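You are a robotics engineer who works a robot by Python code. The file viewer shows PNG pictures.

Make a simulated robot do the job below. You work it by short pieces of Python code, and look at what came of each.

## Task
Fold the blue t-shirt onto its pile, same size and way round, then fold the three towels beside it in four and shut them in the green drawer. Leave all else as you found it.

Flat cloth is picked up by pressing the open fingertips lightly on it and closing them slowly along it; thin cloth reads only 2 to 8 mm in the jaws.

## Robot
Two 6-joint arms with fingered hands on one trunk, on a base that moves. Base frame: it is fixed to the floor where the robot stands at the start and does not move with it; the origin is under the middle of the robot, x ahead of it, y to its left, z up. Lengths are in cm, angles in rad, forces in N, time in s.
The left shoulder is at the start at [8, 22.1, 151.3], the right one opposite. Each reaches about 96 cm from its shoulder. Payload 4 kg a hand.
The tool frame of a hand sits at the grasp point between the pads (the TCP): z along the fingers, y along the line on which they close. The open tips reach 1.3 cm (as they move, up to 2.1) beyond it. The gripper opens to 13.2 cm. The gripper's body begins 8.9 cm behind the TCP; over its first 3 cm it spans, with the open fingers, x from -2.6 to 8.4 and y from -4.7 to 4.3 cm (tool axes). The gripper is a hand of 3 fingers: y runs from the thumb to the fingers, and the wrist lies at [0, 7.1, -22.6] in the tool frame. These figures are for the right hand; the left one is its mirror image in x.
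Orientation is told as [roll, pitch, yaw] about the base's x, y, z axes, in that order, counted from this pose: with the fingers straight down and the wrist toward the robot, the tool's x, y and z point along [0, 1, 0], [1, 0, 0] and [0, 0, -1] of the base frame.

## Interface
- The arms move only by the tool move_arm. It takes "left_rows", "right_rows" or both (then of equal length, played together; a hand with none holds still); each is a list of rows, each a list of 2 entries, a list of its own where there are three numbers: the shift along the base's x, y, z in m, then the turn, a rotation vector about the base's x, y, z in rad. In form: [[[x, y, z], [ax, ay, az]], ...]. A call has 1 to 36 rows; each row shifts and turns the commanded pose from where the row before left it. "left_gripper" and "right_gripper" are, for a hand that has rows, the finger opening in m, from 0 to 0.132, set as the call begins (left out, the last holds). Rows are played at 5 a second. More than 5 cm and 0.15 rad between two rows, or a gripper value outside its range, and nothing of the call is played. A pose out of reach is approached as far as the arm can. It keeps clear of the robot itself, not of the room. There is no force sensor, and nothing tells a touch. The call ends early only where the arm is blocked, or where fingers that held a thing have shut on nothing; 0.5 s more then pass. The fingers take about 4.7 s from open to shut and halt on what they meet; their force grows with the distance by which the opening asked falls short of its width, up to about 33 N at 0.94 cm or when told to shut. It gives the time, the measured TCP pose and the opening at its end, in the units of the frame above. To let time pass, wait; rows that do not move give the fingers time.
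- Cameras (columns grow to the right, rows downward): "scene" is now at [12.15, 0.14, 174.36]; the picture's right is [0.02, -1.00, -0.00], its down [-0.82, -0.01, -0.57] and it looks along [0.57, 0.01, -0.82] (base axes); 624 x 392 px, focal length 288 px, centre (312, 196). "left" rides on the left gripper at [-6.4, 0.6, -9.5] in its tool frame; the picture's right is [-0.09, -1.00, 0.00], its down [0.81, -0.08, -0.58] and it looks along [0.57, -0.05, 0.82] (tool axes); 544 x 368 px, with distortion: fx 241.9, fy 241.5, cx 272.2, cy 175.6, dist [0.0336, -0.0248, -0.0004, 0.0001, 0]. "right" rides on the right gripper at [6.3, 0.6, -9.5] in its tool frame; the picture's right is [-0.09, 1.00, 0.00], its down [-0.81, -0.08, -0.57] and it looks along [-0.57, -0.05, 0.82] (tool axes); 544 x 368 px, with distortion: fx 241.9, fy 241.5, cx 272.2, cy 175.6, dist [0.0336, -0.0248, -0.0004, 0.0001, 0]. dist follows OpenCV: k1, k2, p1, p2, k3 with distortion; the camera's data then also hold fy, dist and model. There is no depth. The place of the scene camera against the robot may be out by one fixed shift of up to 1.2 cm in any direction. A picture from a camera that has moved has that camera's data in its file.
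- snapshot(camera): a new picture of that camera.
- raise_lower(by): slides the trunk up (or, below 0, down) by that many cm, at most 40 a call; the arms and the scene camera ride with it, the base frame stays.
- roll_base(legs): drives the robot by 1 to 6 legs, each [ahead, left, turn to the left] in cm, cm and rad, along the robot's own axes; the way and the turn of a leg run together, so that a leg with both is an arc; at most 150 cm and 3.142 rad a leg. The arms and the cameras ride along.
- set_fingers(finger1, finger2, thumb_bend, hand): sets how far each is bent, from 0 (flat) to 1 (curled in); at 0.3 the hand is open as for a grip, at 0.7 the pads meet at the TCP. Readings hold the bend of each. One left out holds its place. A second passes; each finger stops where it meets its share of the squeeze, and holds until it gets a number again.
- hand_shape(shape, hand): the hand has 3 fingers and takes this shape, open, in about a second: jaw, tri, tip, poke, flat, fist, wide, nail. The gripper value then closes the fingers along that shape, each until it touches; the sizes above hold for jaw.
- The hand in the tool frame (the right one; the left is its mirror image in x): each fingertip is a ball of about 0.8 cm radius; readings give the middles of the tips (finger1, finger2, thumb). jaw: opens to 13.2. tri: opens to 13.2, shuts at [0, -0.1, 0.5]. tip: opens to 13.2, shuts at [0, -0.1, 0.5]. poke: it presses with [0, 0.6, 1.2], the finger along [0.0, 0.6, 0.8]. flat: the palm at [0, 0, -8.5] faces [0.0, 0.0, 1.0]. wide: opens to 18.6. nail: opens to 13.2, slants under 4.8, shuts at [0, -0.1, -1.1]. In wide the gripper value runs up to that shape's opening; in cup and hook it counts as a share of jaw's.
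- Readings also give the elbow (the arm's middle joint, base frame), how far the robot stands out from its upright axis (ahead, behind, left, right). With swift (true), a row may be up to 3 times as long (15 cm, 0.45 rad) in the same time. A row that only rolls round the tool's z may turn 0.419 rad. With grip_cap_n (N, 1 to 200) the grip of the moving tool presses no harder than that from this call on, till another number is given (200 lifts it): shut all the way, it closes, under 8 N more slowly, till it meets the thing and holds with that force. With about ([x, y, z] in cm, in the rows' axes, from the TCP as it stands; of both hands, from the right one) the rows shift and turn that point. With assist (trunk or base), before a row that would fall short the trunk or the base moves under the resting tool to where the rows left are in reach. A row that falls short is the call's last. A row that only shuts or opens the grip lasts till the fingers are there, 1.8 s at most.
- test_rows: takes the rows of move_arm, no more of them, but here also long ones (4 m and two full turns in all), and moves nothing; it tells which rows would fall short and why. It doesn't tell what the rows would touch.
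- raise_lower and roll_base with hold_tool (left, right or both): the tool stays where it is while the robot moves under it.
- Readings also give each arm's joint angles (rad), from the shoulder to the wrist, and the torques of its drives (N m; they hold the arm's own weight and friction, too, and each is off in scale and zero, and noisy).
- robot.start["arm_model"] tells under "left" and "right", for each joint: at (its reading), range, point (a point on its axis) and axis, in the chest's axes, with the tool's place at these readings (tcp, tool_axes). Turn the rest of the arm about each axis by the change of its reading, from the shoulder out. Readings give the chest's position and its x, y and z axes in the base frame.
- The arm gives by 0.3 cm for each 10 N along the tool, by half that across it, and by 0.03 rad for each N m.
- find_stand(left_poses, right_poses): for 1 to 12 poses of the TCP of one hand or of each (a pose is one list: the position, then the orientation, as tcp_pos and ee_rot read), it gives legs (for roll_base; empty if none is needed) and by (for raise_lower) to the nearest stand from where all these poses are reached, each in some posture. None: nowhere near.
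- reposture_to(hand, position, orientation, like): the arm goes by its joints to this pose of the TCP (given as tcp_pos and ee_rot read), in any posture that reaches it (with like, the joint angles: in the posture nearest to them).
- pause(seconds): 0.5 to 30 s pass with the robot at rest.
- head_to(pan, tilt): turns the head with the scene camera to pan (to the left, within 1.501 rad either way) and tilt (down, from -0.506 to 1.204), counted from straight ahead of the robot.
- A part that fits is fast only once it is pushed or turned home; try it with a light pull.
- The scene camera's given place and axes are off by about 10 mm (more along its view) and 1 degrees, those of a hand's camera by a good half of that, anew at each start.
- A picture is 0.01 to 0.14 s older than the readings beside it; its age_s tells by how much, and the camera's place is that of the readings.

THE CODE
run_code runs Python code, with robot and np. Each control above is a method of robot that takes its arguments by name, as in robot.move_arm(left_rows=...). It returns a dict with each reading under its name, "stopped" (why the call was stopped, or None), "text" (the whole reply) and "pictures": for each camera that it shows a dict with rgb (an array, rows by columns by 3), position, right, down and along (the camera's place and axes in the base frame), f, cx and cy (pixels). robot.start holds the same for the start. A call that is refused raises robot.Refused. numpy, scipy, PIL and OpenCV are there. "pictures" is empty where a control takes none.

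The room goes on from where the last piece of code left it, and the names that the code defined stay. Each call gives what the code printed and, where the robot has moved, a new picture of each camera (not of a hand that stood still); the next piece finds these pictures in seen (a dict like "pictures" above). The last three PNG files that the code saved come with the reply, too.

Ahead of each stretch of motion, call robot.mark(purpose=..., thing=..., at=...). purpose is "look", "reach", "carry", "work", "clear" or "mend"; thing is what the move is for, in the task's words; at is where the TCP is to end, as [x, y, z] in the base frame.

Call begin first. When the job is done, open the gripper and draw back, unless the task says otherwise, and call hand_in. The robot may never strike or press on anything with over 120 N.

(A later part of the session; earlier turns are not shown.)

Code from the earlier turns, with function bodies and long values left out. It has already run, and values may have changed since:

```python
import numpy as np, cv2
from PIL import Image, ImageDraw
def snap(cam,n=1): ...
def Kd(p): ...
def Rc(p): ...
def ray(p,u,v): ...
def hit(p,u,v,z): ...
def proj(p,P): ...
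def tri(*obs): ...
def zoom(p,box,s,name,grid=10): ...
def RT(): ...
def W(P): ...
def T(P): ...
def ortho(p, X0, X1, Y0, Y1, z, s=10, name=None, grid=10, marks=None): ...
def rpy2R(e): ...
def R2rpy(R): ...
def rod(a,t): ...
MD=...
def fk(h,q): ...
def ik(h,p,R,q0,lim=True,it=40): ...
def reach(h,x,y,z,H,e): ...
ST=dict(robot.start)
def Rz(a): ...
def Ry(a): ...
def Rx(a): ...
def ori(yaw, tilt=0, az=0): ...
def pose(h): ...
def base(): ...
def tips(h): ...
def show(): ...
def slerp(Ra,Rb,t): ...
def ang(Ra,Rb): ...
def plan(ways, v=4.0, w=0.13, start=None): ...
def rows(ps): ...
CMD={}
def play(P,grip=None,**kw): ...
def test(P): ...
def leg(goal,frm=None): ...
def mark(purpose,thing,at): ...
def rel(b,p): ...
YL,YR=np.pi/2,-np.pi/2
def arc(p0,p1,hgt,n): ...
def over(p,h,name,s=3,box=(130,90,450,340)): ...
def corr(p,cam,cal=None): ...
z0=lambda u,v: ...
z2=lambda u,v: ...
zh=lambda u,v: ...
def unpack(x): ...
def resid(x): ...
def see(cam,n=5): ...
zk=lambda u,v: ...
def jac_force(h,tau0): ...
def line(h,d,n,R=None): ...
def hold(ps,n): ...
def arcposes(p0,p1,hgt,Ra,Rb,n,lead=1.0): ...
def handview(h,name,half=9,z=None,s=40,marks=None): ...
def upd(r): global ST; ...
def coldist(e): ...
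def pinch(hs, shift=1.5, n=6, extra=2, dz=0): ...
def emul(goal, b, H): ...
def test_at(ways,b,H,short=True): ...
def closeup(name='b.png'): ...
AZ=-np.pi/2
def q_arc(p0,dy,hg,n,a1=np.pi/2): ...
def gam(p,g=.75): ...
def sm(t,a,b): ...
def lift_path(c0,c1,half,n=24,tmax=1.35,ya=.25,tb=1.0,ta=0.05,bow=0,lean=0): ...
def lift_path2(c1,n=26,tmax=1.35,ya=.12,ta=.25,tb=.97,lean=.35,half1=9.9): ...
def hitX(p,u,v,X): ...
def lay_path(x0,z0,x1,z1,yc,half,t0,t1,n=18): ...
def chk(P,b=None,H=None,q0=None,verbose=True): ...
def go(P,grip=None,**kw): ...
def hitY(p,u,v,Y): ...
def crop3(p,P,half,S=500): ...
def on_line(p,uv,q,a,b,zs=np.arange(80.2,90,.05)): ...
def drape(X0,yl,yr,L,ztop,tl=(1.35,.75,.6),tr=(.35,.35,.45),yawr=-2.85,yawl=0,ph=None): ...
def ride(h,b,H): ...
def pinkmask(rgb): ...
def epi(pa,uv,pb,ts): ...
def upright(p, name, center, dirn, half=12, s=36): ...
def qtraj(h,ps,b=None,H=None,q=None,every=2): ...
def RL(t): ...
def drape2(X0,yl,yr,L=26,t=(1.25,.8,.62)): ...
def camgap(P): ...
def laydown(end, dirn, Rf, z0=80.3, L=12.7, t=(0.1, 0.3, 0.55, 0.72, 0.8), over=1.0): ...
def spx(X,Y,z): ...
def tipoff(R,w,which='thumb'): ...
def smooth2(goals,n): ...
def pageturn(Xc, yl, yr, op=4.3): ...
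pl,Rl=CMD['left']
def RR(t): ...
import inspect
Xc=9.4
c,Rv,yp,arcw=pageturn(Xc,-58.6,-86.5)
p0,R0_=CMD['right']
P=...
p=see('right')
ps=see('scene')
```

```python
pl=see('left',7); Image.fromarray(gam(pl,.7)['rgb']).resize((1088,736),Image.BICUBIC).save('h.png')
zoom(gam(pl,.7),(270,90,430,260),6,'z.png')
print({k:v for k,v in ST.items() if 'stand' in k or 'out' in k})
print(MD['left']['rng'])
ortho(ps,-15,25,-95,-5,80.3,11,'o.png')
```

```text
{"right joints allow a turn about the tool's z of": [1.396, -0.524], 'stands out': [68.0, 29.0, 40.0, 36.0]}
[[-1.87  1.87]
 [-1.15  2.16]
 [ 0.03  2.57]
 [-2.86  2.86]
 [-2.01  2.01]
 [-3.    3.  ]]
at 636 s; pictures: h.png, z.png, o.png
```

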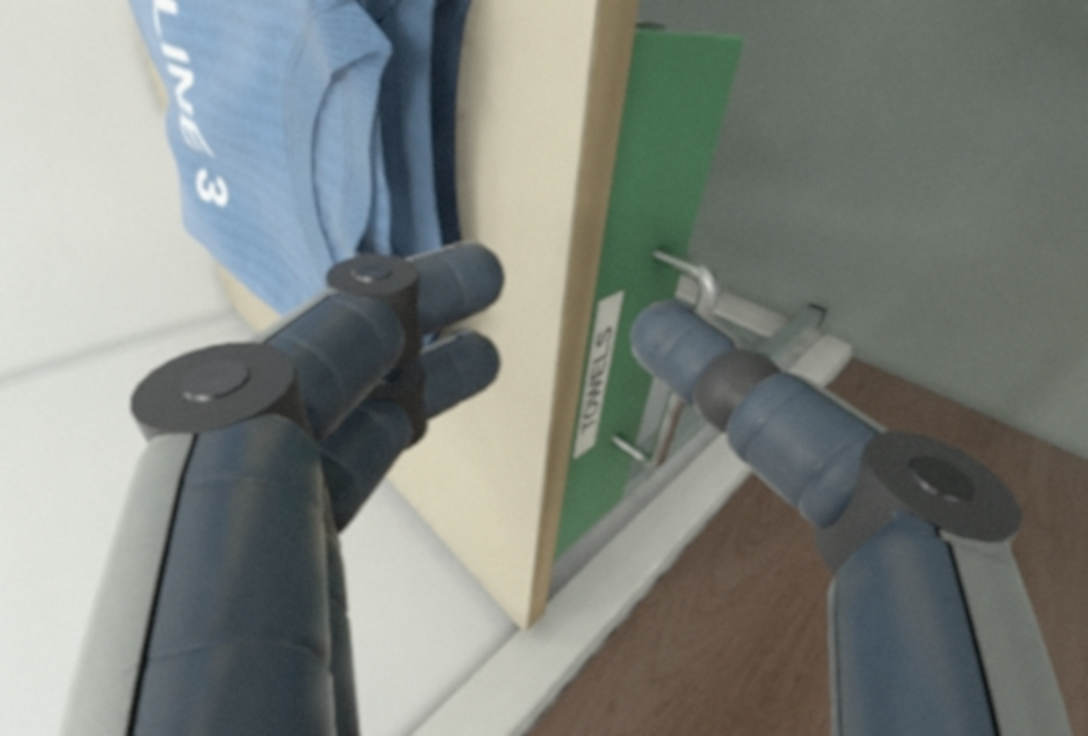

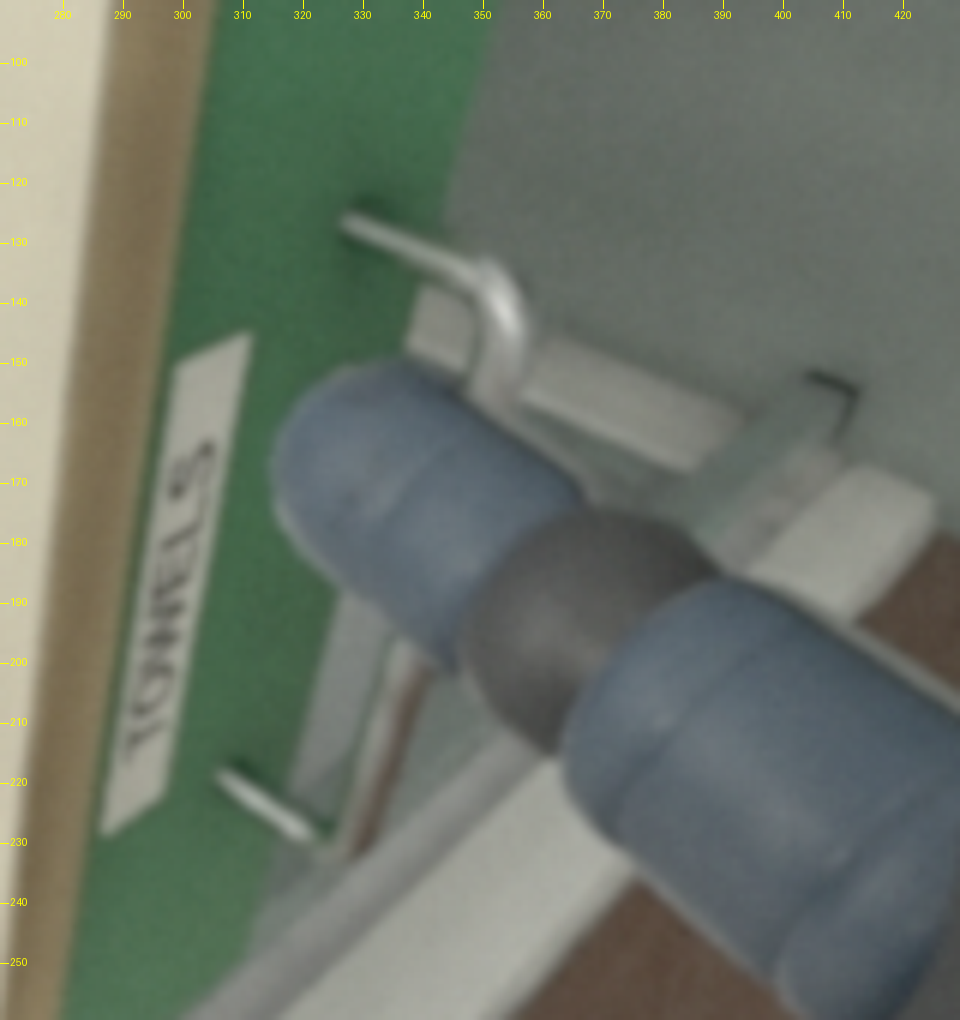

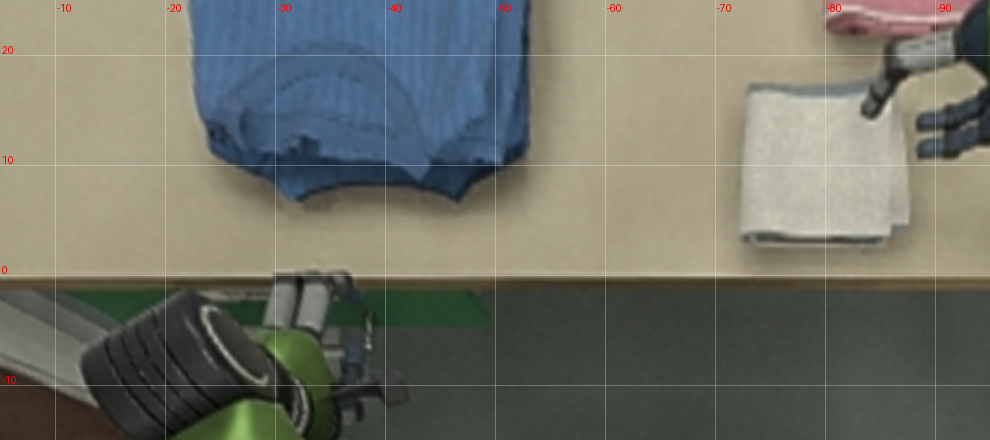

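```python
for q_ in ([-4.1,-35,72.1],[0,-35,72.1],[-4.1,-18.7,72.1],[0,-18.7,72.1],[0,-45.5,68],[0,0,80.26]):
    print(q_,proj(pl,W(np.array([q_]))))
print(hitX(pl,327.5,126,0),hitX(pl,306.5,218.5,0),hitX(pl,352,136,-4.1),hitX(pl,326,232,-4.1),hitX(pl,371,18,0))
def quick(h,ps,b,H,q=None):
    r=chk({h:ps},b=np.array(b,float),H=H,q0=None if q is None else {h:q},verbose=False)[h]; return r
for b in ([-49.3,-74.4,0],[-55,-70,0],[-58,-64,0],[-60,-58,0],[-55,-62,0]):
  for H in (128,135,142):
    for Yg in (-24,-29):
      for t1 in (.85,.4):
        ps_=[(np.array([-4.1-d,Yg,72.1]),ori(0,.85+(t1-.85)*min(1,d/20))) for d in np.arange(0,37,4)]
        out=[]
        for n in (7,9,10):
            r=quick('left',ps_[:n],b,H); out.append('e%.1f m%.2f c%.0f'%(r[1],r[2],r[4]))
        print(b,H,Yg,t1,out)
```

```text
[-4.1, -35, 72.1] [[359.22 139.18]]
[0, -35, 72.1] [[328.38 126.86]]
[-4.1, -18.7, 72.1] [[329.38 237.88]]
[0, -18.7, 72.1] [[307.81 222.56]]
[0, -45.5, 68] [[371.24  23.57]]
[0, 0, 80.26] [[264.46 317.12]]
[  0.   -35.17  72.34] [  0.   -20.02  72.74] [ -4.1  -35.98  74.14] [ -4.1  -21.24  73.82] [  0.   -45.98  68.37]
[-49.3, -74.4, 0] 128 -24 0.85 ['e0.0 m0.29 c12', 'e0.0 m0.05 c12', 'e2.9 m0.00 c12']
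[-49.3, -74.4, 0] 128 -24 0.4 ['e0.0 m0.04 c13', 'e0.0 m0.04 c12', 'e0.0 m0.04 c12']
[-49.3, -74.4, 0] 128 -29 0.85 ['e0.0 m0.32 c9', 'e0.0 m0.00 c9', 'e5.1 m0.00 c9']
[-49.3, -74.4, 0] 128 -29 0.4 ['e0.0 m0.04 c9', 'e0.0 m0.04 c9', 'e0.0 m0.04 c9']
[-49.3, -74.4, 0] 135 -24 0.85 ['e0.0 m0.33 c13', 'e0.0 m0.05 c13', 'e2.9 m0.00 c13']
[-49.3, -74.4, 0] 135 -24 0.4 ['e0.0 m0.24 c13', 'e0.0 m0.24 c12', 'e0.0 m0.24 c12']
[-49.3, -74.4, 0] 135 -29 0.85 ['e0.0 m0.34 c9', 'e0.0 m0.00 c9', 'e5.1 m0.00 c9']
[-49.3, -74.4, 0] 135 -29 0.4 ['e0.0 m0.23 c9', 'e0.0 m0.23 c9', 'e0.0 m0.23 c9']
[-49.3, -74.4, 0] 142 -24 0.85 ['e0.0 m0.33 c14', 'e0.0 m0.05 c14', 'e2.9 m0.00 c14']
[-49.3, -74.4, 0] 142 -24 0.4 ['e0.0 m0.44 c14', 'e0.0 m0.40 c13', 'e0.0 m0.26 c13']
[-49.3, -74.4, 0] 142 -29 0.85 ['e0.0 m0.34 c11', 'e0.0 m0.00 c11', 'e5.2 m0.00 c11']
[-49.3, -74.4, 0] 142 -29 0.4 ['e0.0 m0.43 c10', 'e0.0 m0.42 c10', 'e0.0 m0.25 c10']
[-55, -70, 0] 128 -24 0.85 ['e0.0 m0.35 c9', 'e0.0 m0.24 c9', 'e0.0 m0.08 c9']
[-55, -70, 0] 128 -24 0.4 ['e0.4 m0.00 c11', 'e0.4 m0.00 c10', 'e0.4 m0.00 c10']
[-55, -70, 0] 128 -29 0.85 ['e0.0 m0.39 c6', 'e0.0 m0.23 c6', 'e0.0 m0.02 c6']
[-55, -70, 0] 128 -29 0.4 ['e0.9 m0.00 c7', 'e0.9 m0.00 c6', 'e0.9 m0.00 c6']
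[-55, -70, 0] 135 -24 0.85 ['e0.0 m0.54 c10', 'e0.0 m0.24 c10', 'e0.0 m0.08 c10']
[-55, -70, 0] 135 -24 0.4 ['e0.0 m0.19 c11', 'e0.0 m0.19 c10', 'e0.0 m0.19 c10']
[-55, -70, 0] 135 -29 0.85 ['e0.0 m0.60 c7', 'e0.0 m0.23 c7', 'e0.0 m0.02 c7']
[-55, -70, 0] 135 -29 0.4 ['e0.0 m0.17 c7', 'e0.0 m0.17 c6', 'e0.0 m0.17 c6']
[-55, -70, 0] 142 -24 0.85 ['e0.0 m0.57 c11', 'e0.0 m0.24 c11', 'e0.0 m0.08 c11']
[-55, -70, 0] 142 -24 0.4 ['e0.0 m0.39 c12', 'e0.0 m0.39 c10', 'e0.0 m0.39 c10']
[-55, -70, 0] 142 -29 0.85 ['e0.0 m0.63 c8', 'e0.0 m0.23 c8', 'e0.0 m0.02 c8']
[-55, -70, 0] 142 -29 0.4 ['e0.0 m0.37 c8', 'e0.0 m0.37 c7', 'e0.0 m0.37 c7']
[-58, -64, 0] 128 -24 0.85 ['e0.0 m0.40 c5', 'e0.0 m0.39 c5', 'e0.0 m0.17 c5']
[-58, -64, 0] 128 -24 0.4 ['e1.8 m0.00 c9', 'e1.8 m0.00 c5', 'e1.8 m0.00 c5']
[-58, -64, 0] 128 -29 0.85 ['e0.0 m0.36 c1', 'e0.0 m0.32 c1', 'e0.0 m0.12 c1']
[-58, -64, 0] 128 -29 0.4 ['e2.3 m0.00 c6', 'e2.3 m0.00 c1', 'e2.3 m0.00 c1']
[-58, -64, 0] 135 -24 0.85 ['e0.0 m0.60 c6', 'e0.0 m0.39 c6', 'e0.0 m0.17 c6']
[-58, -64, 0] 135 -24 0.4 ['e0.0 m0.15 c8', 'e0.0 m0.15 c5', 'e0.0 m0.15 c5']
[-58, -64, 0] 135 -29 0.85 ['e0.0 m0.58 c2', 'e0.0 m0.42 c2', 'e0.0 m0.12 c2']
[-58, -64, 0] 135 -29 0.4 ['e0.0 m0.14 c5', 'e0.0 m0.14 c1', 'e0.0 m0.14 c1']
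[-58, -64, 0] 142 -24 0.85 ['e0.0 m0.75 c7', 'e0.0 m0.39 c7', 'e0.0 m0.17 c7']
[-58, -64, 0] 142 -24 0.4 ['e0.0 m0.35 c10', 'e0.0 m0.35 c6', 'e0.0 m0.35 c6']
[-58, -64, 0] 142 -29 0.85 ['e0.0 m0.65 c4', 'e0.0 m0.42 c4', 'e0.0 m0.12 c4']
[-58, -64, 0] 142 -29 0.4 ['e0.0 m0.33 c7', 'e0.0 m0.33 c2', 'e0.0 m0.33 c2']
[-60, -58, 0] 128 -24 0.85 ['e0.0 m0.37 c0', 'e0.0 m0.31 c0', 'e0.0 m0.27 c0']
[-60, -58, 0] 128 -24 0.4 ['e2.9 m0.00 c7', 'e2.9 m0.00 c0', 'e2.9 m0.00 c0']
[-60, -58, 0] 128 -29 0.85 ['e0.0 m0.33 c0', 'e0.0 m0.27 c0', 'e0.0 m0.25 c0']
[-60, -58, 0] 128 -29 0.4 ['e3.3 m0.00 c7', 'e3.3 m0.00 c2', 'e3.3 m0.00 c0']
[-60, -58, 0] 135 -24 0.85 ['e0.0 m0.59 c1', 'e0.0 m0.49 c1', 'e0.0 m0.27 c1']
[-60, -58, 0] 135 -24 0.4 ['e0.0 m0.12 c7', 'e0.0 m0.12 c0', 'e0.0 m0.12 c0']
[-60, -58, 0] 135 -29 0.85 ['e0.0 m0.51 c0', 'e0.0 m0.37 c0', 'e0.0 m0.25 c0']
[-60, -58, 0] 135 -29 0.4 ['e0.0 m0.11 c7', 'e0.0 m0.11 c2', 'e0.0 m0.11 c0']
[-60, -58, 0] 142 -24 0.85 ['e0.0 m0.66 c2', 'e0.0 m0.56 c2', 'e0.0 m0.27 c2']
[-60, -58, 0] 142 -24 0.4 ['e0.0 m0.32 c8', 'e0.0 m0.32 c2', 'e0.0 m0.32 c2']
[-60, -58, 0] 142 -29 0.85 ['e0.0 m0.59 c1', 'e0.0 m0.45 c0', 'e0.0 m0.25 c0']
[-60, -58, 0] 142 -29 0.4 ['e0.0 m0.31 c8', 'e0.0 m0.31 c3', 'e0.0 m0.31 c0']
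[-55, -62, 0] 128 -24 0.85 ['e0.0 m0.38 c4', 'e0.0 m0.21 c4', 'e0.8 m0.00 c4']
[-55, -62, 0] 128 -24 0.4 ['e1.2 m0.00 c5', 'e1.2 m0.00 c4', 'e1.2 m0.00 c4']
[-55, -62, 0] 128 -29 0.85 ['e0.0 m0.32 c0', 'e0.0 m0.18 c0', 'e4.7 m0.00 c0']
[-55, -62, 0] 128 -29 0.4 ['e1.5 m0.00 c2', 'e1.5 m0.00 c0', 'e1.5 m0.00 c0']
[-55, -62, 0] 135 -24 0.85 ['e0.0 m0.60 c4', 'e0.0 m0.21 c4', 'e0.8 m0.00 c4']
[-55, -62, 0] 135 -24 0.4 ['e0.0 m0.17 c5', 'e0.0 m0.17 c4', 'e0.0 m0.17 c4']
[-55, -62, 0] 135 -29 0.85 ['e0.0 m0.49 c0', 'e0.0 m0.17 c0', 'e4.8 m0.00 c0']
[-55, -62, 0] 135 -29 0.4 ['e0.0 m0.16 c2', 'e0.0 m0.16 c0', 'e0.0 m0.16 c0']
[-55, -62, 0] 142 -24 0.85 ['e0.0 m0.67 c6', 'e0.0 m0.21 c6', 'e0.8 m0.00 c6']
[-55, -62, 0] 142 -24 0.4 ['e0.0 m0.36 c6', 'e0.0 m0.36 c5', 'e0.0 m0.36 c5']
[-55, -62, 0] 142 -29 0.85 ['e0.0 m0.57 c2', 'e0.0 m0.17 c2', 'e4.8 m0.00 c2']
[-55, -62, 0] 142 -29 0.4 ['e0.0 m0.35 c4', 'e0.0 m0.35 c1', 'e0.0 m0.35 c1']
at 636 s; pictures: none, as the robot has not moved
```

```python
Rh=ori(0,.88); Yg=-25.5
pre=np.array([-3.6,Yg,72.3])-Rh[:,2]*5.5+np.array([0,0,.8])
print(pre)
ways={'left':[([-9.5,-31,82],ori(0,.85)),(pre,Rh)],
      'right':[([8,-98,92],ori(YR,.62,-AZ)),([6,-106,93],ori(YR,.6,-AZ))]}
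P=plan(ways,v=[2.5,1.8],start=CMD)
mark('reach','green drawer',[-3.6,Yg,72.3])
go(P,{'left':2.8}); show(); print(tips('left'))
pl2=see('left',7); Image.fromarray(gam(pl2,.7)['rgb']).resize((1088,736),Image.BICUBIC).save('h.png')
ps2=see('scene',7); zoom(gam(ps2,.7),(110,190,250,270),7,'z.png')
```

```text
[ -7.84 -25.5   76.6 ]
  left OK err 0.00 margin 0.29 (j5) step 0.07 elbow z 104 Y -52 col 7.4 wrist Y -25 X -20  q [ 0.92 -0.09  1.54  0.15 -1.34 -0.94]
  right NOT OK err 2.82 margin 0.00 (j5) step 0.04 elbow z 109 Y -99 col 32.8 wrist Y -105 X 9 [9, 10, 11] q [ 0.54  0.49  1.11  1.27 -2.01  1.44]
Traceback (most recent call last):
  File "code205", line 8, in <module>
    go(P,{'left':2.8}); show(); print(tips('left'))
    ~~^^^^^^^^^^^^^^^^
  File "code62", line 18, in go
    r=chk(P); assert all(r[h][5] for h in P),'path not ok'
                     ~~~^^^^^^^^^^^^^^^^^^^^
AssertionError: path not ok
at 636 s; pictures: none, as the robot has not moved
```

```python
ways={'left':[([-9.5,-31,82],ori(0,.85)),(pre,Rh)],
      'right':[([10,-96,91],ori(YR,.5,-AZ)),([10,-103,92],ori(YR,.35,-AZ))]}
P=plan(ways,v=[2.5,1.8],start=CMD)
go(P,{'left':2.8}); show(); print(tips('left'))
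pl2=see('left',7); Image.fromarray(gam(pl2,.7)['rgb']).resize((1088,736),Image.BICUBIC).save('h.png')
ps2=see('scene',7); zoom(gam(ps2,.7),(110,190,250,270),7,'z.png')
```

```text
left OK err 0.00 margin 0.29 (j5) step 0.07 elbow z 104 Y -52 col 7.4 wrist Y -25 X -20  q [ 0.92 -0.09  1.54  0.15 -1.34 -0.94]
  right OK err 0.01 margin 0.05 (j5) step 0.03 elbow z 109 Y -99 col 32.8 wrist Y -105 X 10  q [ 0.39  0.49  1.18  1.05 -1.96  1.47]
left [ -7.95 -25.6   76.56] rpy [-0.   -0.88 -0.  ] w 2.76 q [ 0.93 -0.1   1.55  0.15 -1.35 -0.95]
right [   9.98 -103.01   91.93] rpy [ 0.    0.35 -1.57] w 4.56 q [ 0.39  0.48  1.21  1.05 -1.96  1.48]
base [-49.33 -74.4   -0.  ] H 142.0 t 638.8
[[ -6.15 -26.82  77.92]
 [ -6.07 -24.39  77.85]
 [ -9.1  -25.59  74.63]]
at 639 s; pictures: scene, right, left, h.png, z.png
```

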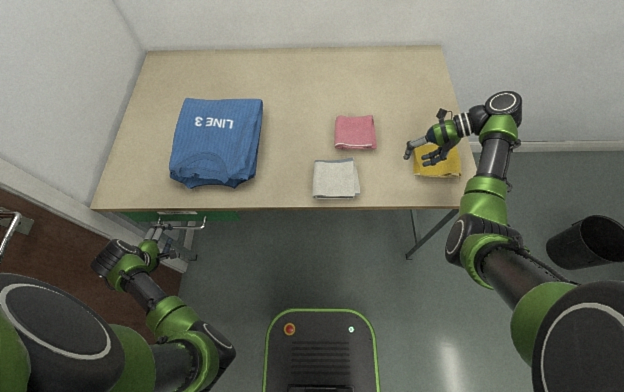

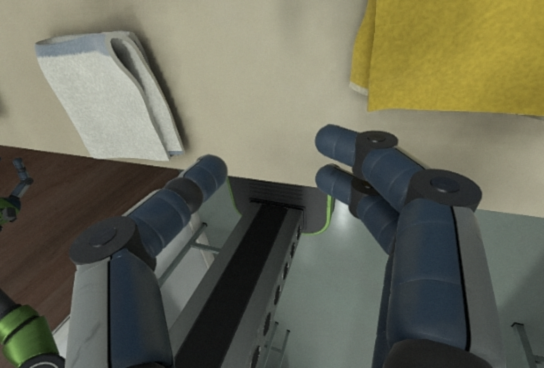

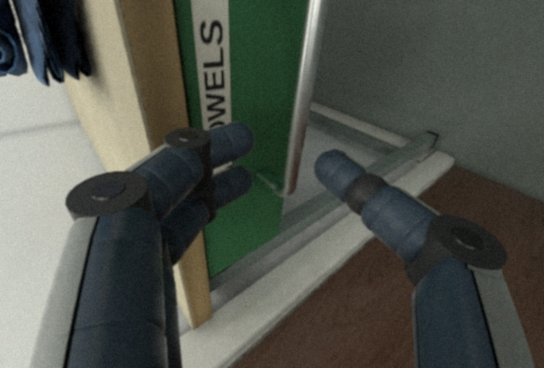

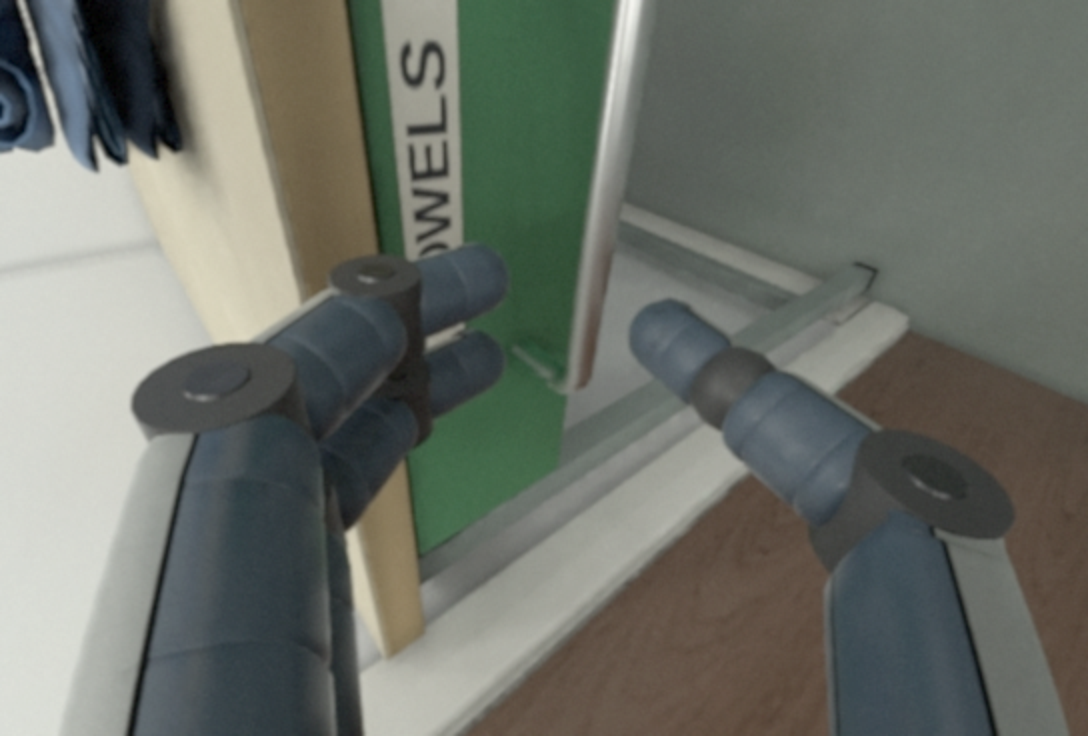

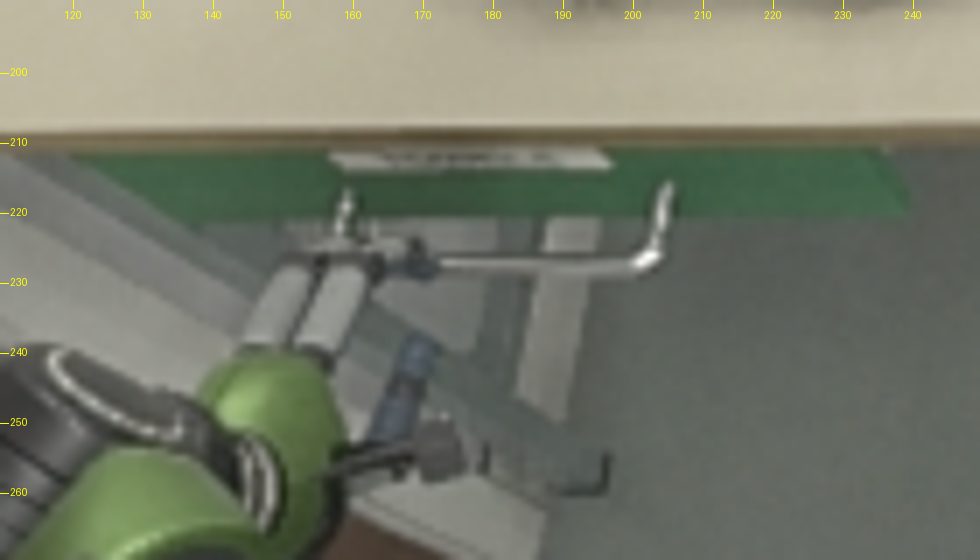

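```python
def xz(p,u,v):
    o=T(p['position']); r=RT().T@ray(p,u,v); return o[[0,2]],r[[0,2]]/np.linalg.norm(r[[0,2]])
def isect(L):
    A=np.zeros((2,2)); b=np.zeros(2)
    for o,d in L:
        M=np.eye(2)-np.outer(d,d); A+=M; b+=M@o
    x=np.linalg.solve(A,b); return x,[round(float(np.cross(np.r_[d,0],np.r_[x-o,0])[2]),2) for o,d in L]
L1=[xz(pl,353,150),xz(pl,332,215)]; L2=[xz(pl2,317,10),xz(pl2,304,90),xz(pl2,291,180)]; L3=[xz(ps2,190,227.6)]
for l in L1+L2+L3: print(l)
print(isect(L1+L2)); print(isect(L2+L3)); print(isect(L1+L2+L3))
# post roots
print(T(tri((pl,306.5,218.5),(pl2,257,173))[0]) if isinstance(tri((pl,306.5,218.5),(pl2,257,173)),tuple) else T(tri((pl,306.5,218.5),(pl2,257,173))))
print(isect([xz(pl,306.5,218.5),xz(pl,327.5,126),xz(pl2,257,173),xz(ps2,205,216)]))
print('table lower edge',isect([xz(pl,305,90),xz(pl2,184,80)]),'upper',isect([xz(pl,288,90),xz(pl2,133,80)]))
print('panel bottom',isect([xz(pl,351,92),xz(pl2,281,215),xz(ps2,220,220.3)]))
```

```text
(array([-14.13,  96.59]), array([ 0.39, -0.92]))
(array([-14.13,  96.59]), array([ 0.4 , -0.92]))
(array([-14.56,  83.63]), array([ 0.66, -0.75]))
(array([-14.56,  83.63]), array([ 0.66, -0.75]))
(array([-14.56,  83.63]), array([ 0.66, -0.75]))
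(array([-37.23, 163.81]), array([ 0.34, -0.94]))
(array([-2.88, 70.31]), [0.12, -0.13, 0.07, -0.02, -0.04])
(array([-3.74, 71.29]), [0.06, -0.02, -0.04, -0.0])
(array([-3.25, 70.76]), [-0.04, -0.29, 0.08, -0.01, -0.02, 0.28])
[  0.93 -18.27  71.21]
(array([ 0.44, 71.67]), [-0.17, 0.04, 0.04, 0.09])
table lower edge (array([ 0.04, 77.7 ]), [0.0, -0.0]) upper (array([-0.23, 80.45]), [0.0, -0.0])
panel bottom (array([ 0.37, 67.66]), [-0.11, 0.03, 0.08])
at 639 s; pictures: none, as the robot has not moved
```

```python
bar=np.array([-3.8,Yg,71.4]); g=bar+Rh[:,2]*.4
P=plan({'left':[(bar-Rh[:,2]*2.5,Rh),(g,Rh)]},v=[1.5,1.0],start=CMD); P['left']=hold(P['left'],1)
go(P); show(); print(tips('left'))
tauA=np.array(ST['left_joint torques'])
play({'left':hold([CMD['left']],5)},{'left':0}); show(); print(tips('left'), jac_force('left',tauA))
pl3=see('left',5); Image.fromarray(gam(pl3,.7)['rgb']).resize((1088,736),Image.BICUBIC).save('h.png')
```

```text
left OK err 0.02 margin 0.67 (j5) step 0.06 elbow z 104 Y -49 col 16.4 wrist Y -25 X -17  q [ 0.82  0.03  1.24  0.14 -1.15 -0.87]
left [ -3.54 -25.58  71.09] rpy [-0.   -0.88 -0.  ] w 2.76 q [ 0.83  0.03  1.25  0.15 -1.16 -0.88]
right [  10.01 -102.98   91.93] rpy [ 0.    0.35 -1.57] w 4.56 q [ 0.39  0.48  1.21  1.05 -1.96  1.48]
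base [-49.33 -74.4   -0.  ] H 142.0 t 640.4
[[ -1.73 -26.8   72.45]
 [ -1.66 -24.37  72.38]
 [ -4.69 -25.57  69.16]]
left [ -3.45 -25.69  70.37] rpy [-0.01 -0.88  0.  ] w 0.29 q [ 0.83  0.03  1.23  0.15 -1.14 -0.88]
right [  10.07 -102.86   91.94] rpy [ 0.    0.35 -1.57] w 4.56 q [ 0.39  0.48  1.22  1.05 -1.97  1.48]
base [-49.33 -74.4   -0.  ] H 141.98 t 642.6
[[ -3.42 -26.93  70.34]
 [ -3.23 -24.48  70.25]
 [ -3.76 -25.63  69.81]] [  2.74  -2.09 -25.18]
at 643 s; pictures: scene, left, h.png
```

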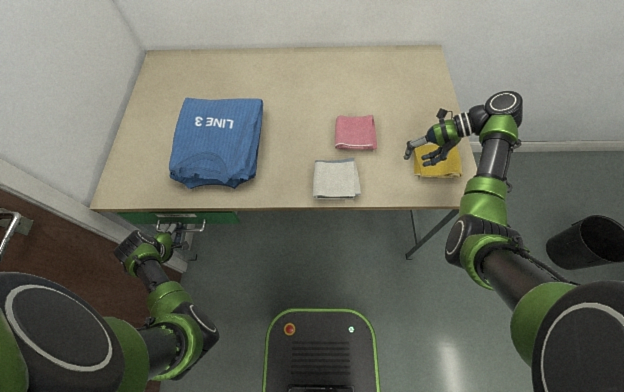

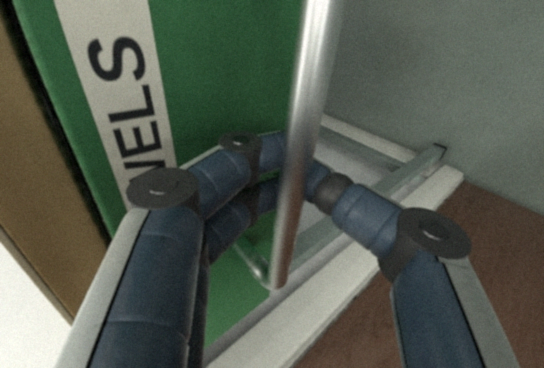

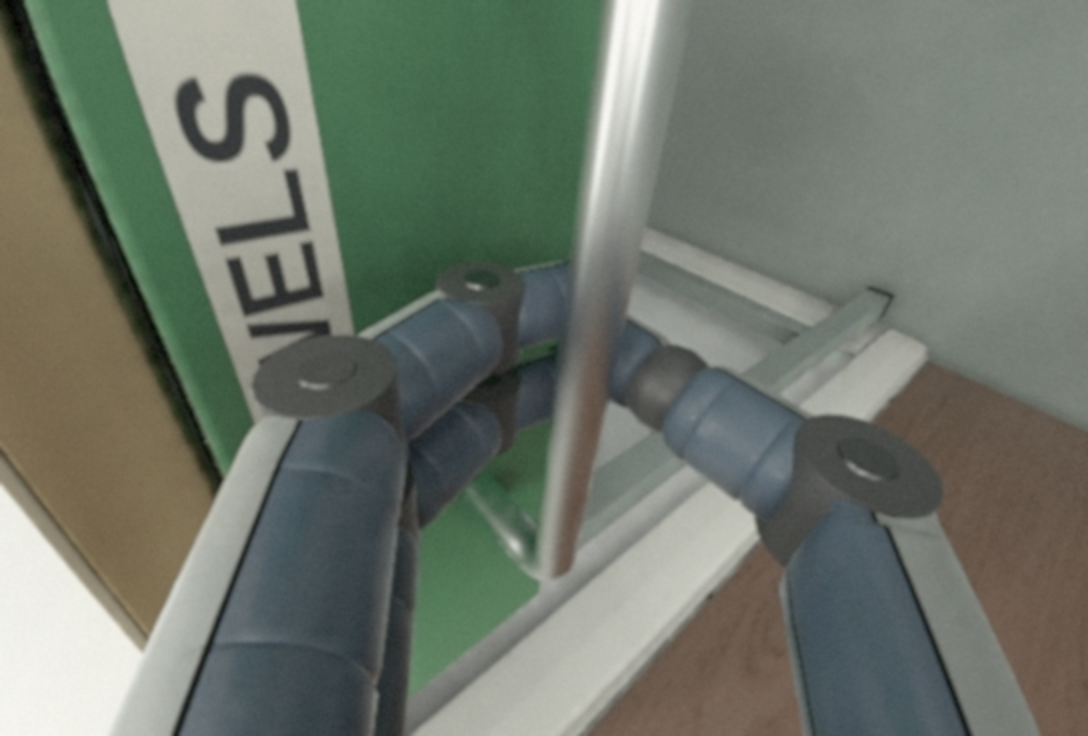

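```python
L4=[xz(pl3,321,10),xz(pl3,303,100),xz(pl3,281,260)]
print(isect(L2+L4)); print(isect(L3+L4)); print(isect(L1+L4)); print(isect(L2+L3+L4))
pm,Rm=pose('left'); b_=isect(L2+L3+L4)[0]; print('bar in tool',Rm.T@(np.array([b_[0],pm[1],b_[1]])-pm))
for uv in ((321,10),(281,260)): print(xz(pl3,*uv))
```

```text
(array([-33.17, 104.58]), [-0.29, -0.14, -0.12, -0.08, 0.47, 0.16])
(array([-3.01, 69.27]), [-0.0, 0.08, -0.09, 0.01])
(array([-1.87, 67.95]), [0.13, -0.14, 0.1, -0.1, 0.01])
(array([-3.44, 70.37]), [-0.32, -0.41, -0.42, -0.03, 0.46, 0.31, 0.4])
bar in tool [0.   0.01 0.01]
(array([-10.06,  77.46]), array([ 0.65, -0.76]))
(array([-10.06,  77.46]), array([ 0.65, -0.76]))
at 643 s; pictures: none, as the robot has not moved
```

```python
bar0=np.array([-4.45,-25.6,71.15])
def hpose(d):
    t=.88+(.45-.88)*np.clip((d-5)/22,0,1); R=ori(0,t); return (bar0-[d,0,0]+R[:,2]*1.4,R)
mark('work','green drawer',hpose(30)[0])
P={'left':[CMD['left']]+[hpose(d) for d in (0,.5,1.5,3)]}
go(P); show(); print(jac_force('left',tauA))
pl3=see('left',3); Image.fromarray(gam(pl3,.7)['rgb']).resize((1088,736),Image.BICUBIC).save('h.png')
F=jac_force('left',tauA)
if np.linalg.norm(F)<25 and abs(pose('left')[0][0]-CMD['left'][0][0])<.6:
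    P={'left':[CMD['left']]+[hpose(d) for d in np.arange(4.5,18.1,1.5)]}
    go(P); show(); print(CMD['left'][0], jac_force('left',tauA))
ps2=see('scene',5); zoom(gam(ps2,.7),(60,190,260,320),5,'z.png')
```

```text
left OK err 0.02 margin 0.86 (j5) step 0.04 elbow z 104 Y -48 col 19.4 wrist Y -26 X -16  q [ 0.88 -0.01  1.26  0.15 -1.14 -0.94]
left [ -6.12 -25.65  70.06] rpy [ 0.   -0.88 -0.  ] w 0.17 q [ 0.88 -0.01  1.26  0.16 -1.13 -0.94]
right [  10.04 -102.94   91.88] rpy [ 0.    0.35 -1.57] w 4.56 q [ 0.39  0.48  1.21  1.05 -1.96  1.48]
base [-49.32 -74.4   -0.  ] H 142.0 t 644.1
[  8.98   0.28 -14.19]
  left OK err 0.00 margin 0.65 (j5) step 0.03 elbow z 104 Y -50 col 13.5 wrist Y -26 X -19  q [ 1.14 -0.18  1.5  -0.07 -1.36 -1.13]
left [-21.37 -25.66  69.76] rpy [ 0.   -0.63 -0.  ] w 0.12 q [ 1.15 -0.18  1.5  -0.06 -1.35 -1.13]
right [  10.02 -102.96   91.9 ] rpy [ 0.    0.35 -1.57] w 4.56 q [ 0.39  0.48  1.21  1.05 -1.96  1.48]
base [-49.33 -74.4   -0.  ] H 142.0 t 646.7
[-21.63 -25.6   70.02] [  9.04   4.96 -17.06]
at 647 s; pictures: scene, left, h.png, z.png
```

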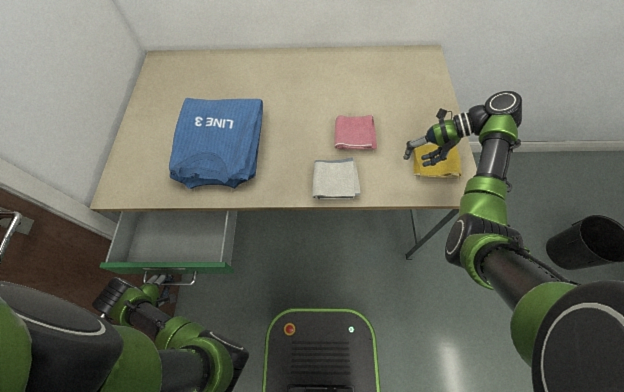

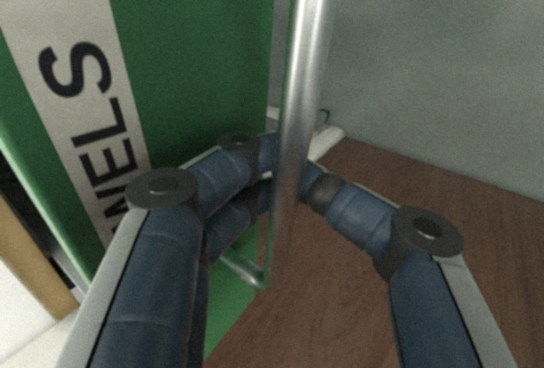

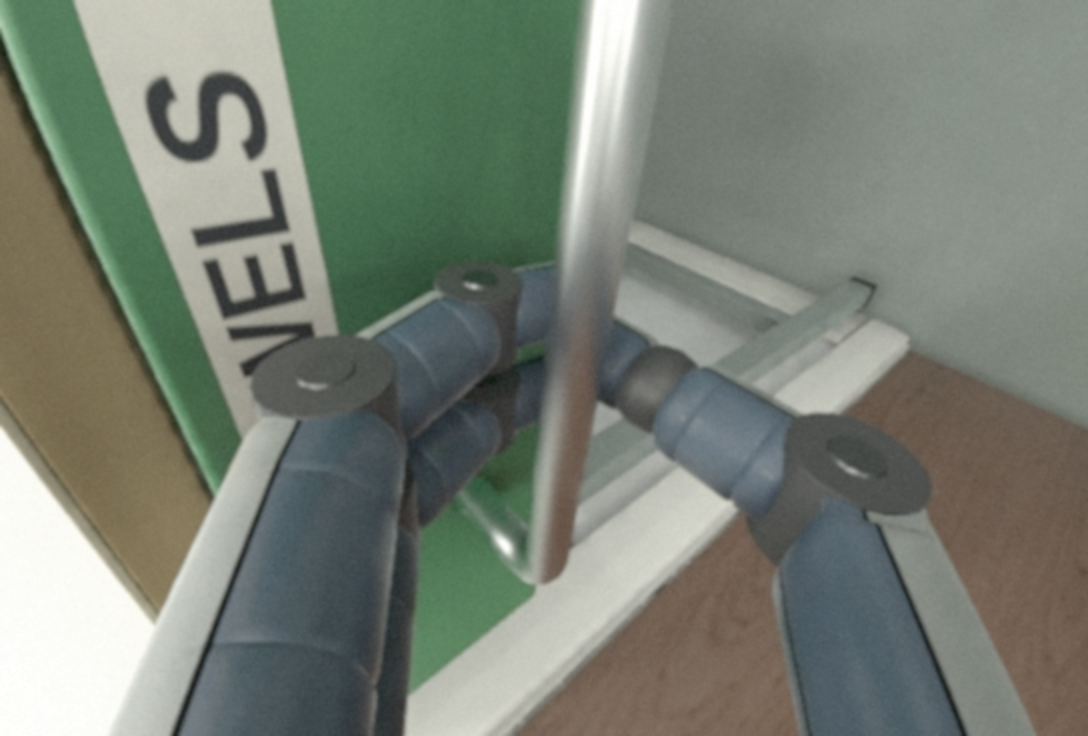

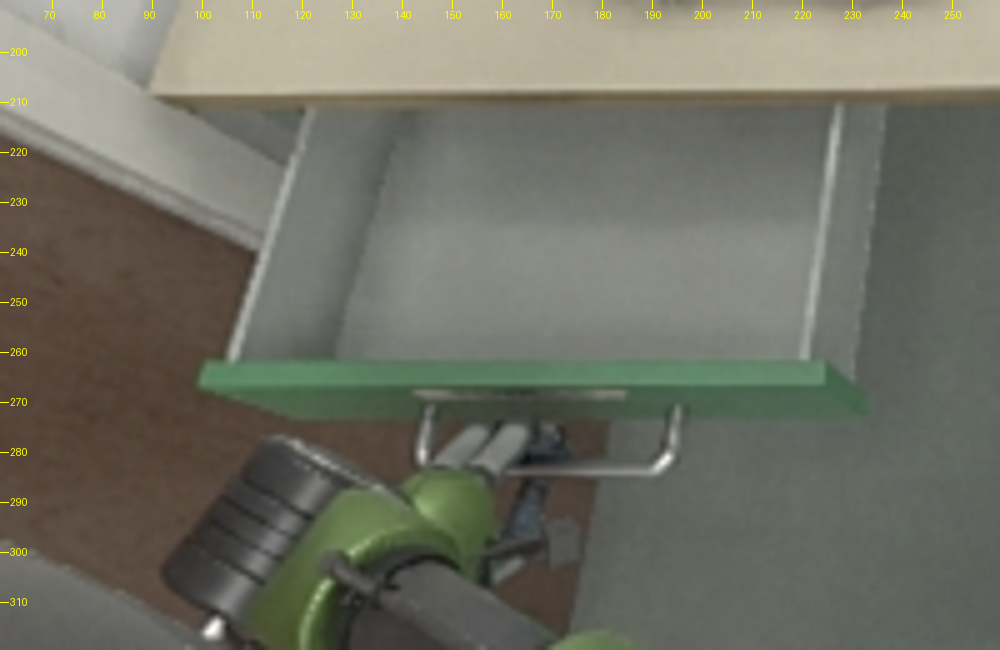

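```python
def hpose(d):
    t=.63+(.56-.63)*np.clip((d-18)/10,0,1); R=ori(0,t); return (bar0-[d,0,.3]+R[:,2]*1.4,R)
for d in (28,32,34,36): print(d,quick('left',[hpose(x) for x in np.linspace(18,d,6)],base(),142)[1:5])
dd=18
for step in ([19.5,21,22.5],[23.7,25],[26,27],[28,29]):
    P={'left':[CMD['left']]+[hpose(d) for d in step]}
    r=play(P); F=jac_force('left',tauA); lag=pose('left')[0]-CMD['left'][0]; dd=step[-1]
    print(dd,F,lag,r['stopped'])
    if r['stopped'] or lag[0]>.65 or F[0]>24: break
ps2=see('scene',5); zoom(gam(ps2,.7),(50,190,260,350),5,'z.png')
```

```text
28 (np.float64(0.0011857999534814526), np.float64(0.4309813106654241), np.float64(0.061754017380567516), np.float64(12.631986858167542))
32 (np.float64(0.0011857999534814526), np.float64(0.28209340567793206), np.float64(0.10455178430466106), np.float64(12.642606436882469))
34 (np.float64(0.0011857999534814526), np.float64(0.20746373000525264), np.float64(0.11953208063146836), np.float64(12.640579759703856))
36 (np.float64(0.0011857999534814526), np.float64(0.13380937209288035), np.float64(0.13434422969182025), np.float64(12.62545892834465))
22.5 [ 10.22   6.35 -14.56] [ 0.24  0.02 -0.07] None
25 [  7.92   7.8  -14.17] [ 0.18  0.03 -0.1 ] None
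27 [  8.94   9.41 -13.04] [ 0.19  0.   -0.11] None
29 [  7.55   9.52 -11.14] [ 0.07 -0.01 -0.14] None
at 651 s; pictures: scene, left, z.png
```

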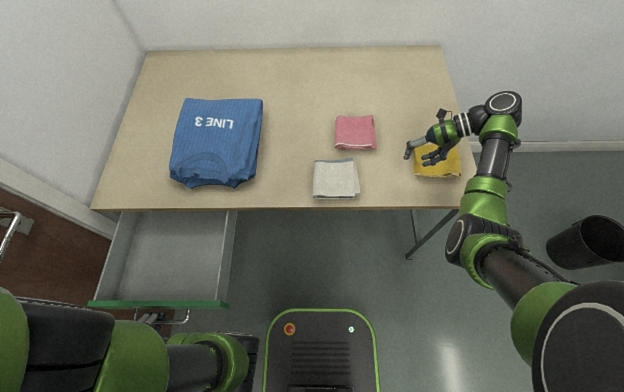

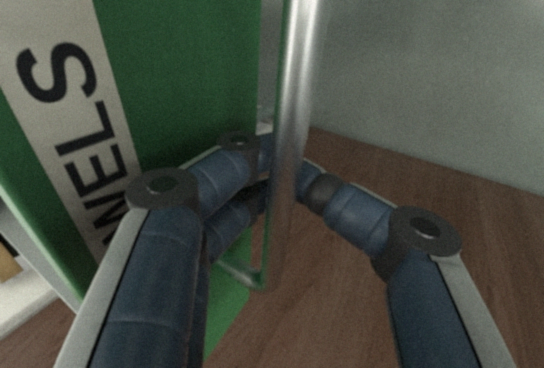

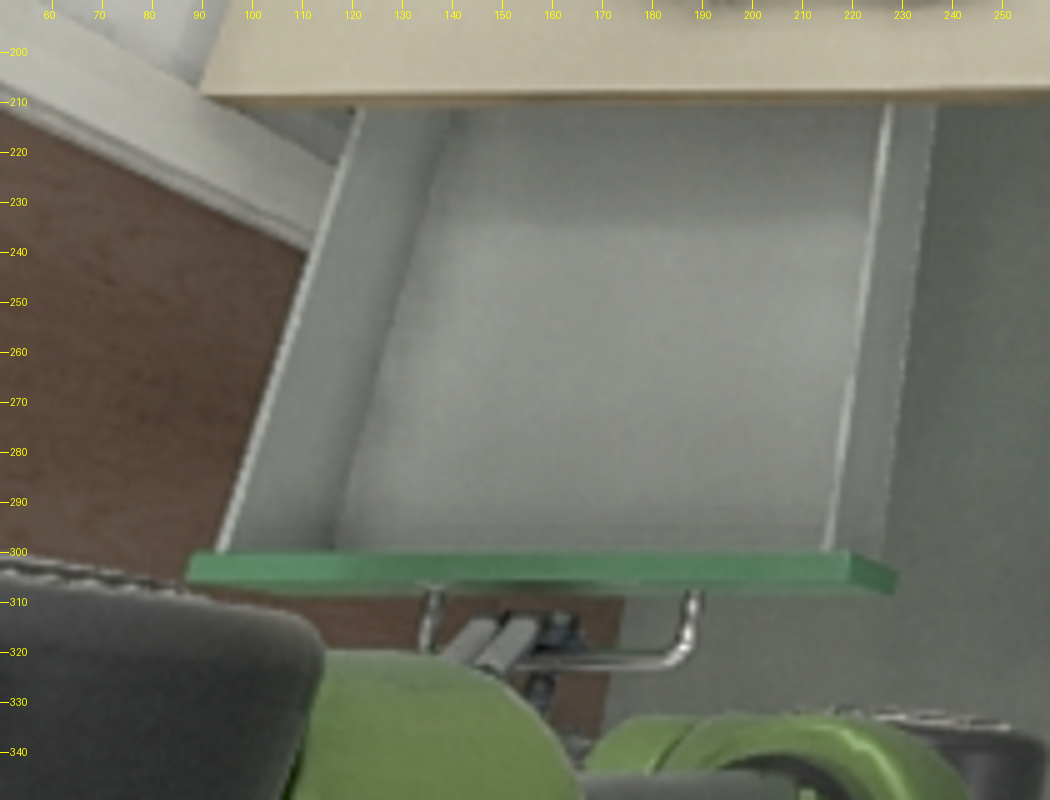

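```python
print('panel top L/R',T(hit(ps2,89.5,300,77.3)),T(hit(ps2,219,300,77.3)),T(hit(ps2,87,305.5,77.3)))
print('left wall top',T(hit(ps2,94,299,76.5)),T(hit(ps2,121.5,212,76.5)),'right wall top',T(hit(ps2,215,299,76.5)),T(hit(ps2,226.5,211,76.5)))
for Y in (-8.5,-9,-9.5): print('floor at left wall',hitY(ps2,116.5,298,Y),hitY(ps2,139,215,Y))
for Y in (-44,-44.5): print('right wall bottom',hitY(ps2,226,299,Y),hitY(ps2,236.5,212,Y))
ortho(ps2,-40,40,-130,5,80.3,8,'o.png')
```

```text
panel top L/R [-27.82  -8.02  77.3 ] [-27.84 -45.67  77.3 ] [-29.31  -7.8   77.3 ]
left wall top [-27.45  -8.64  76.5 ] [ 0.03 -8.66 76.5 ] right wall top [-27.48 -44.2   76.5 ] [  0.11 -43.89  76.5 ]
floor at left wall [-26.04  -8.5   66.56] [ 2.78 -8.5  67.12]
floor at left wall [-26.13  -9.    67.3 ] [ 2.48 -9.   67.86]
floor at left wall [-26.21  -9.5   68.04] [ 2.17 -9.5  68.59]
right wall bottom [-26.25 -44.    65.45] [  4.19 -44.    65.95]
right wall bottom [-26.44 -44.5   67.08] [  3.5  -44.5   67.57]
at 651 s; pictures: o.png
```

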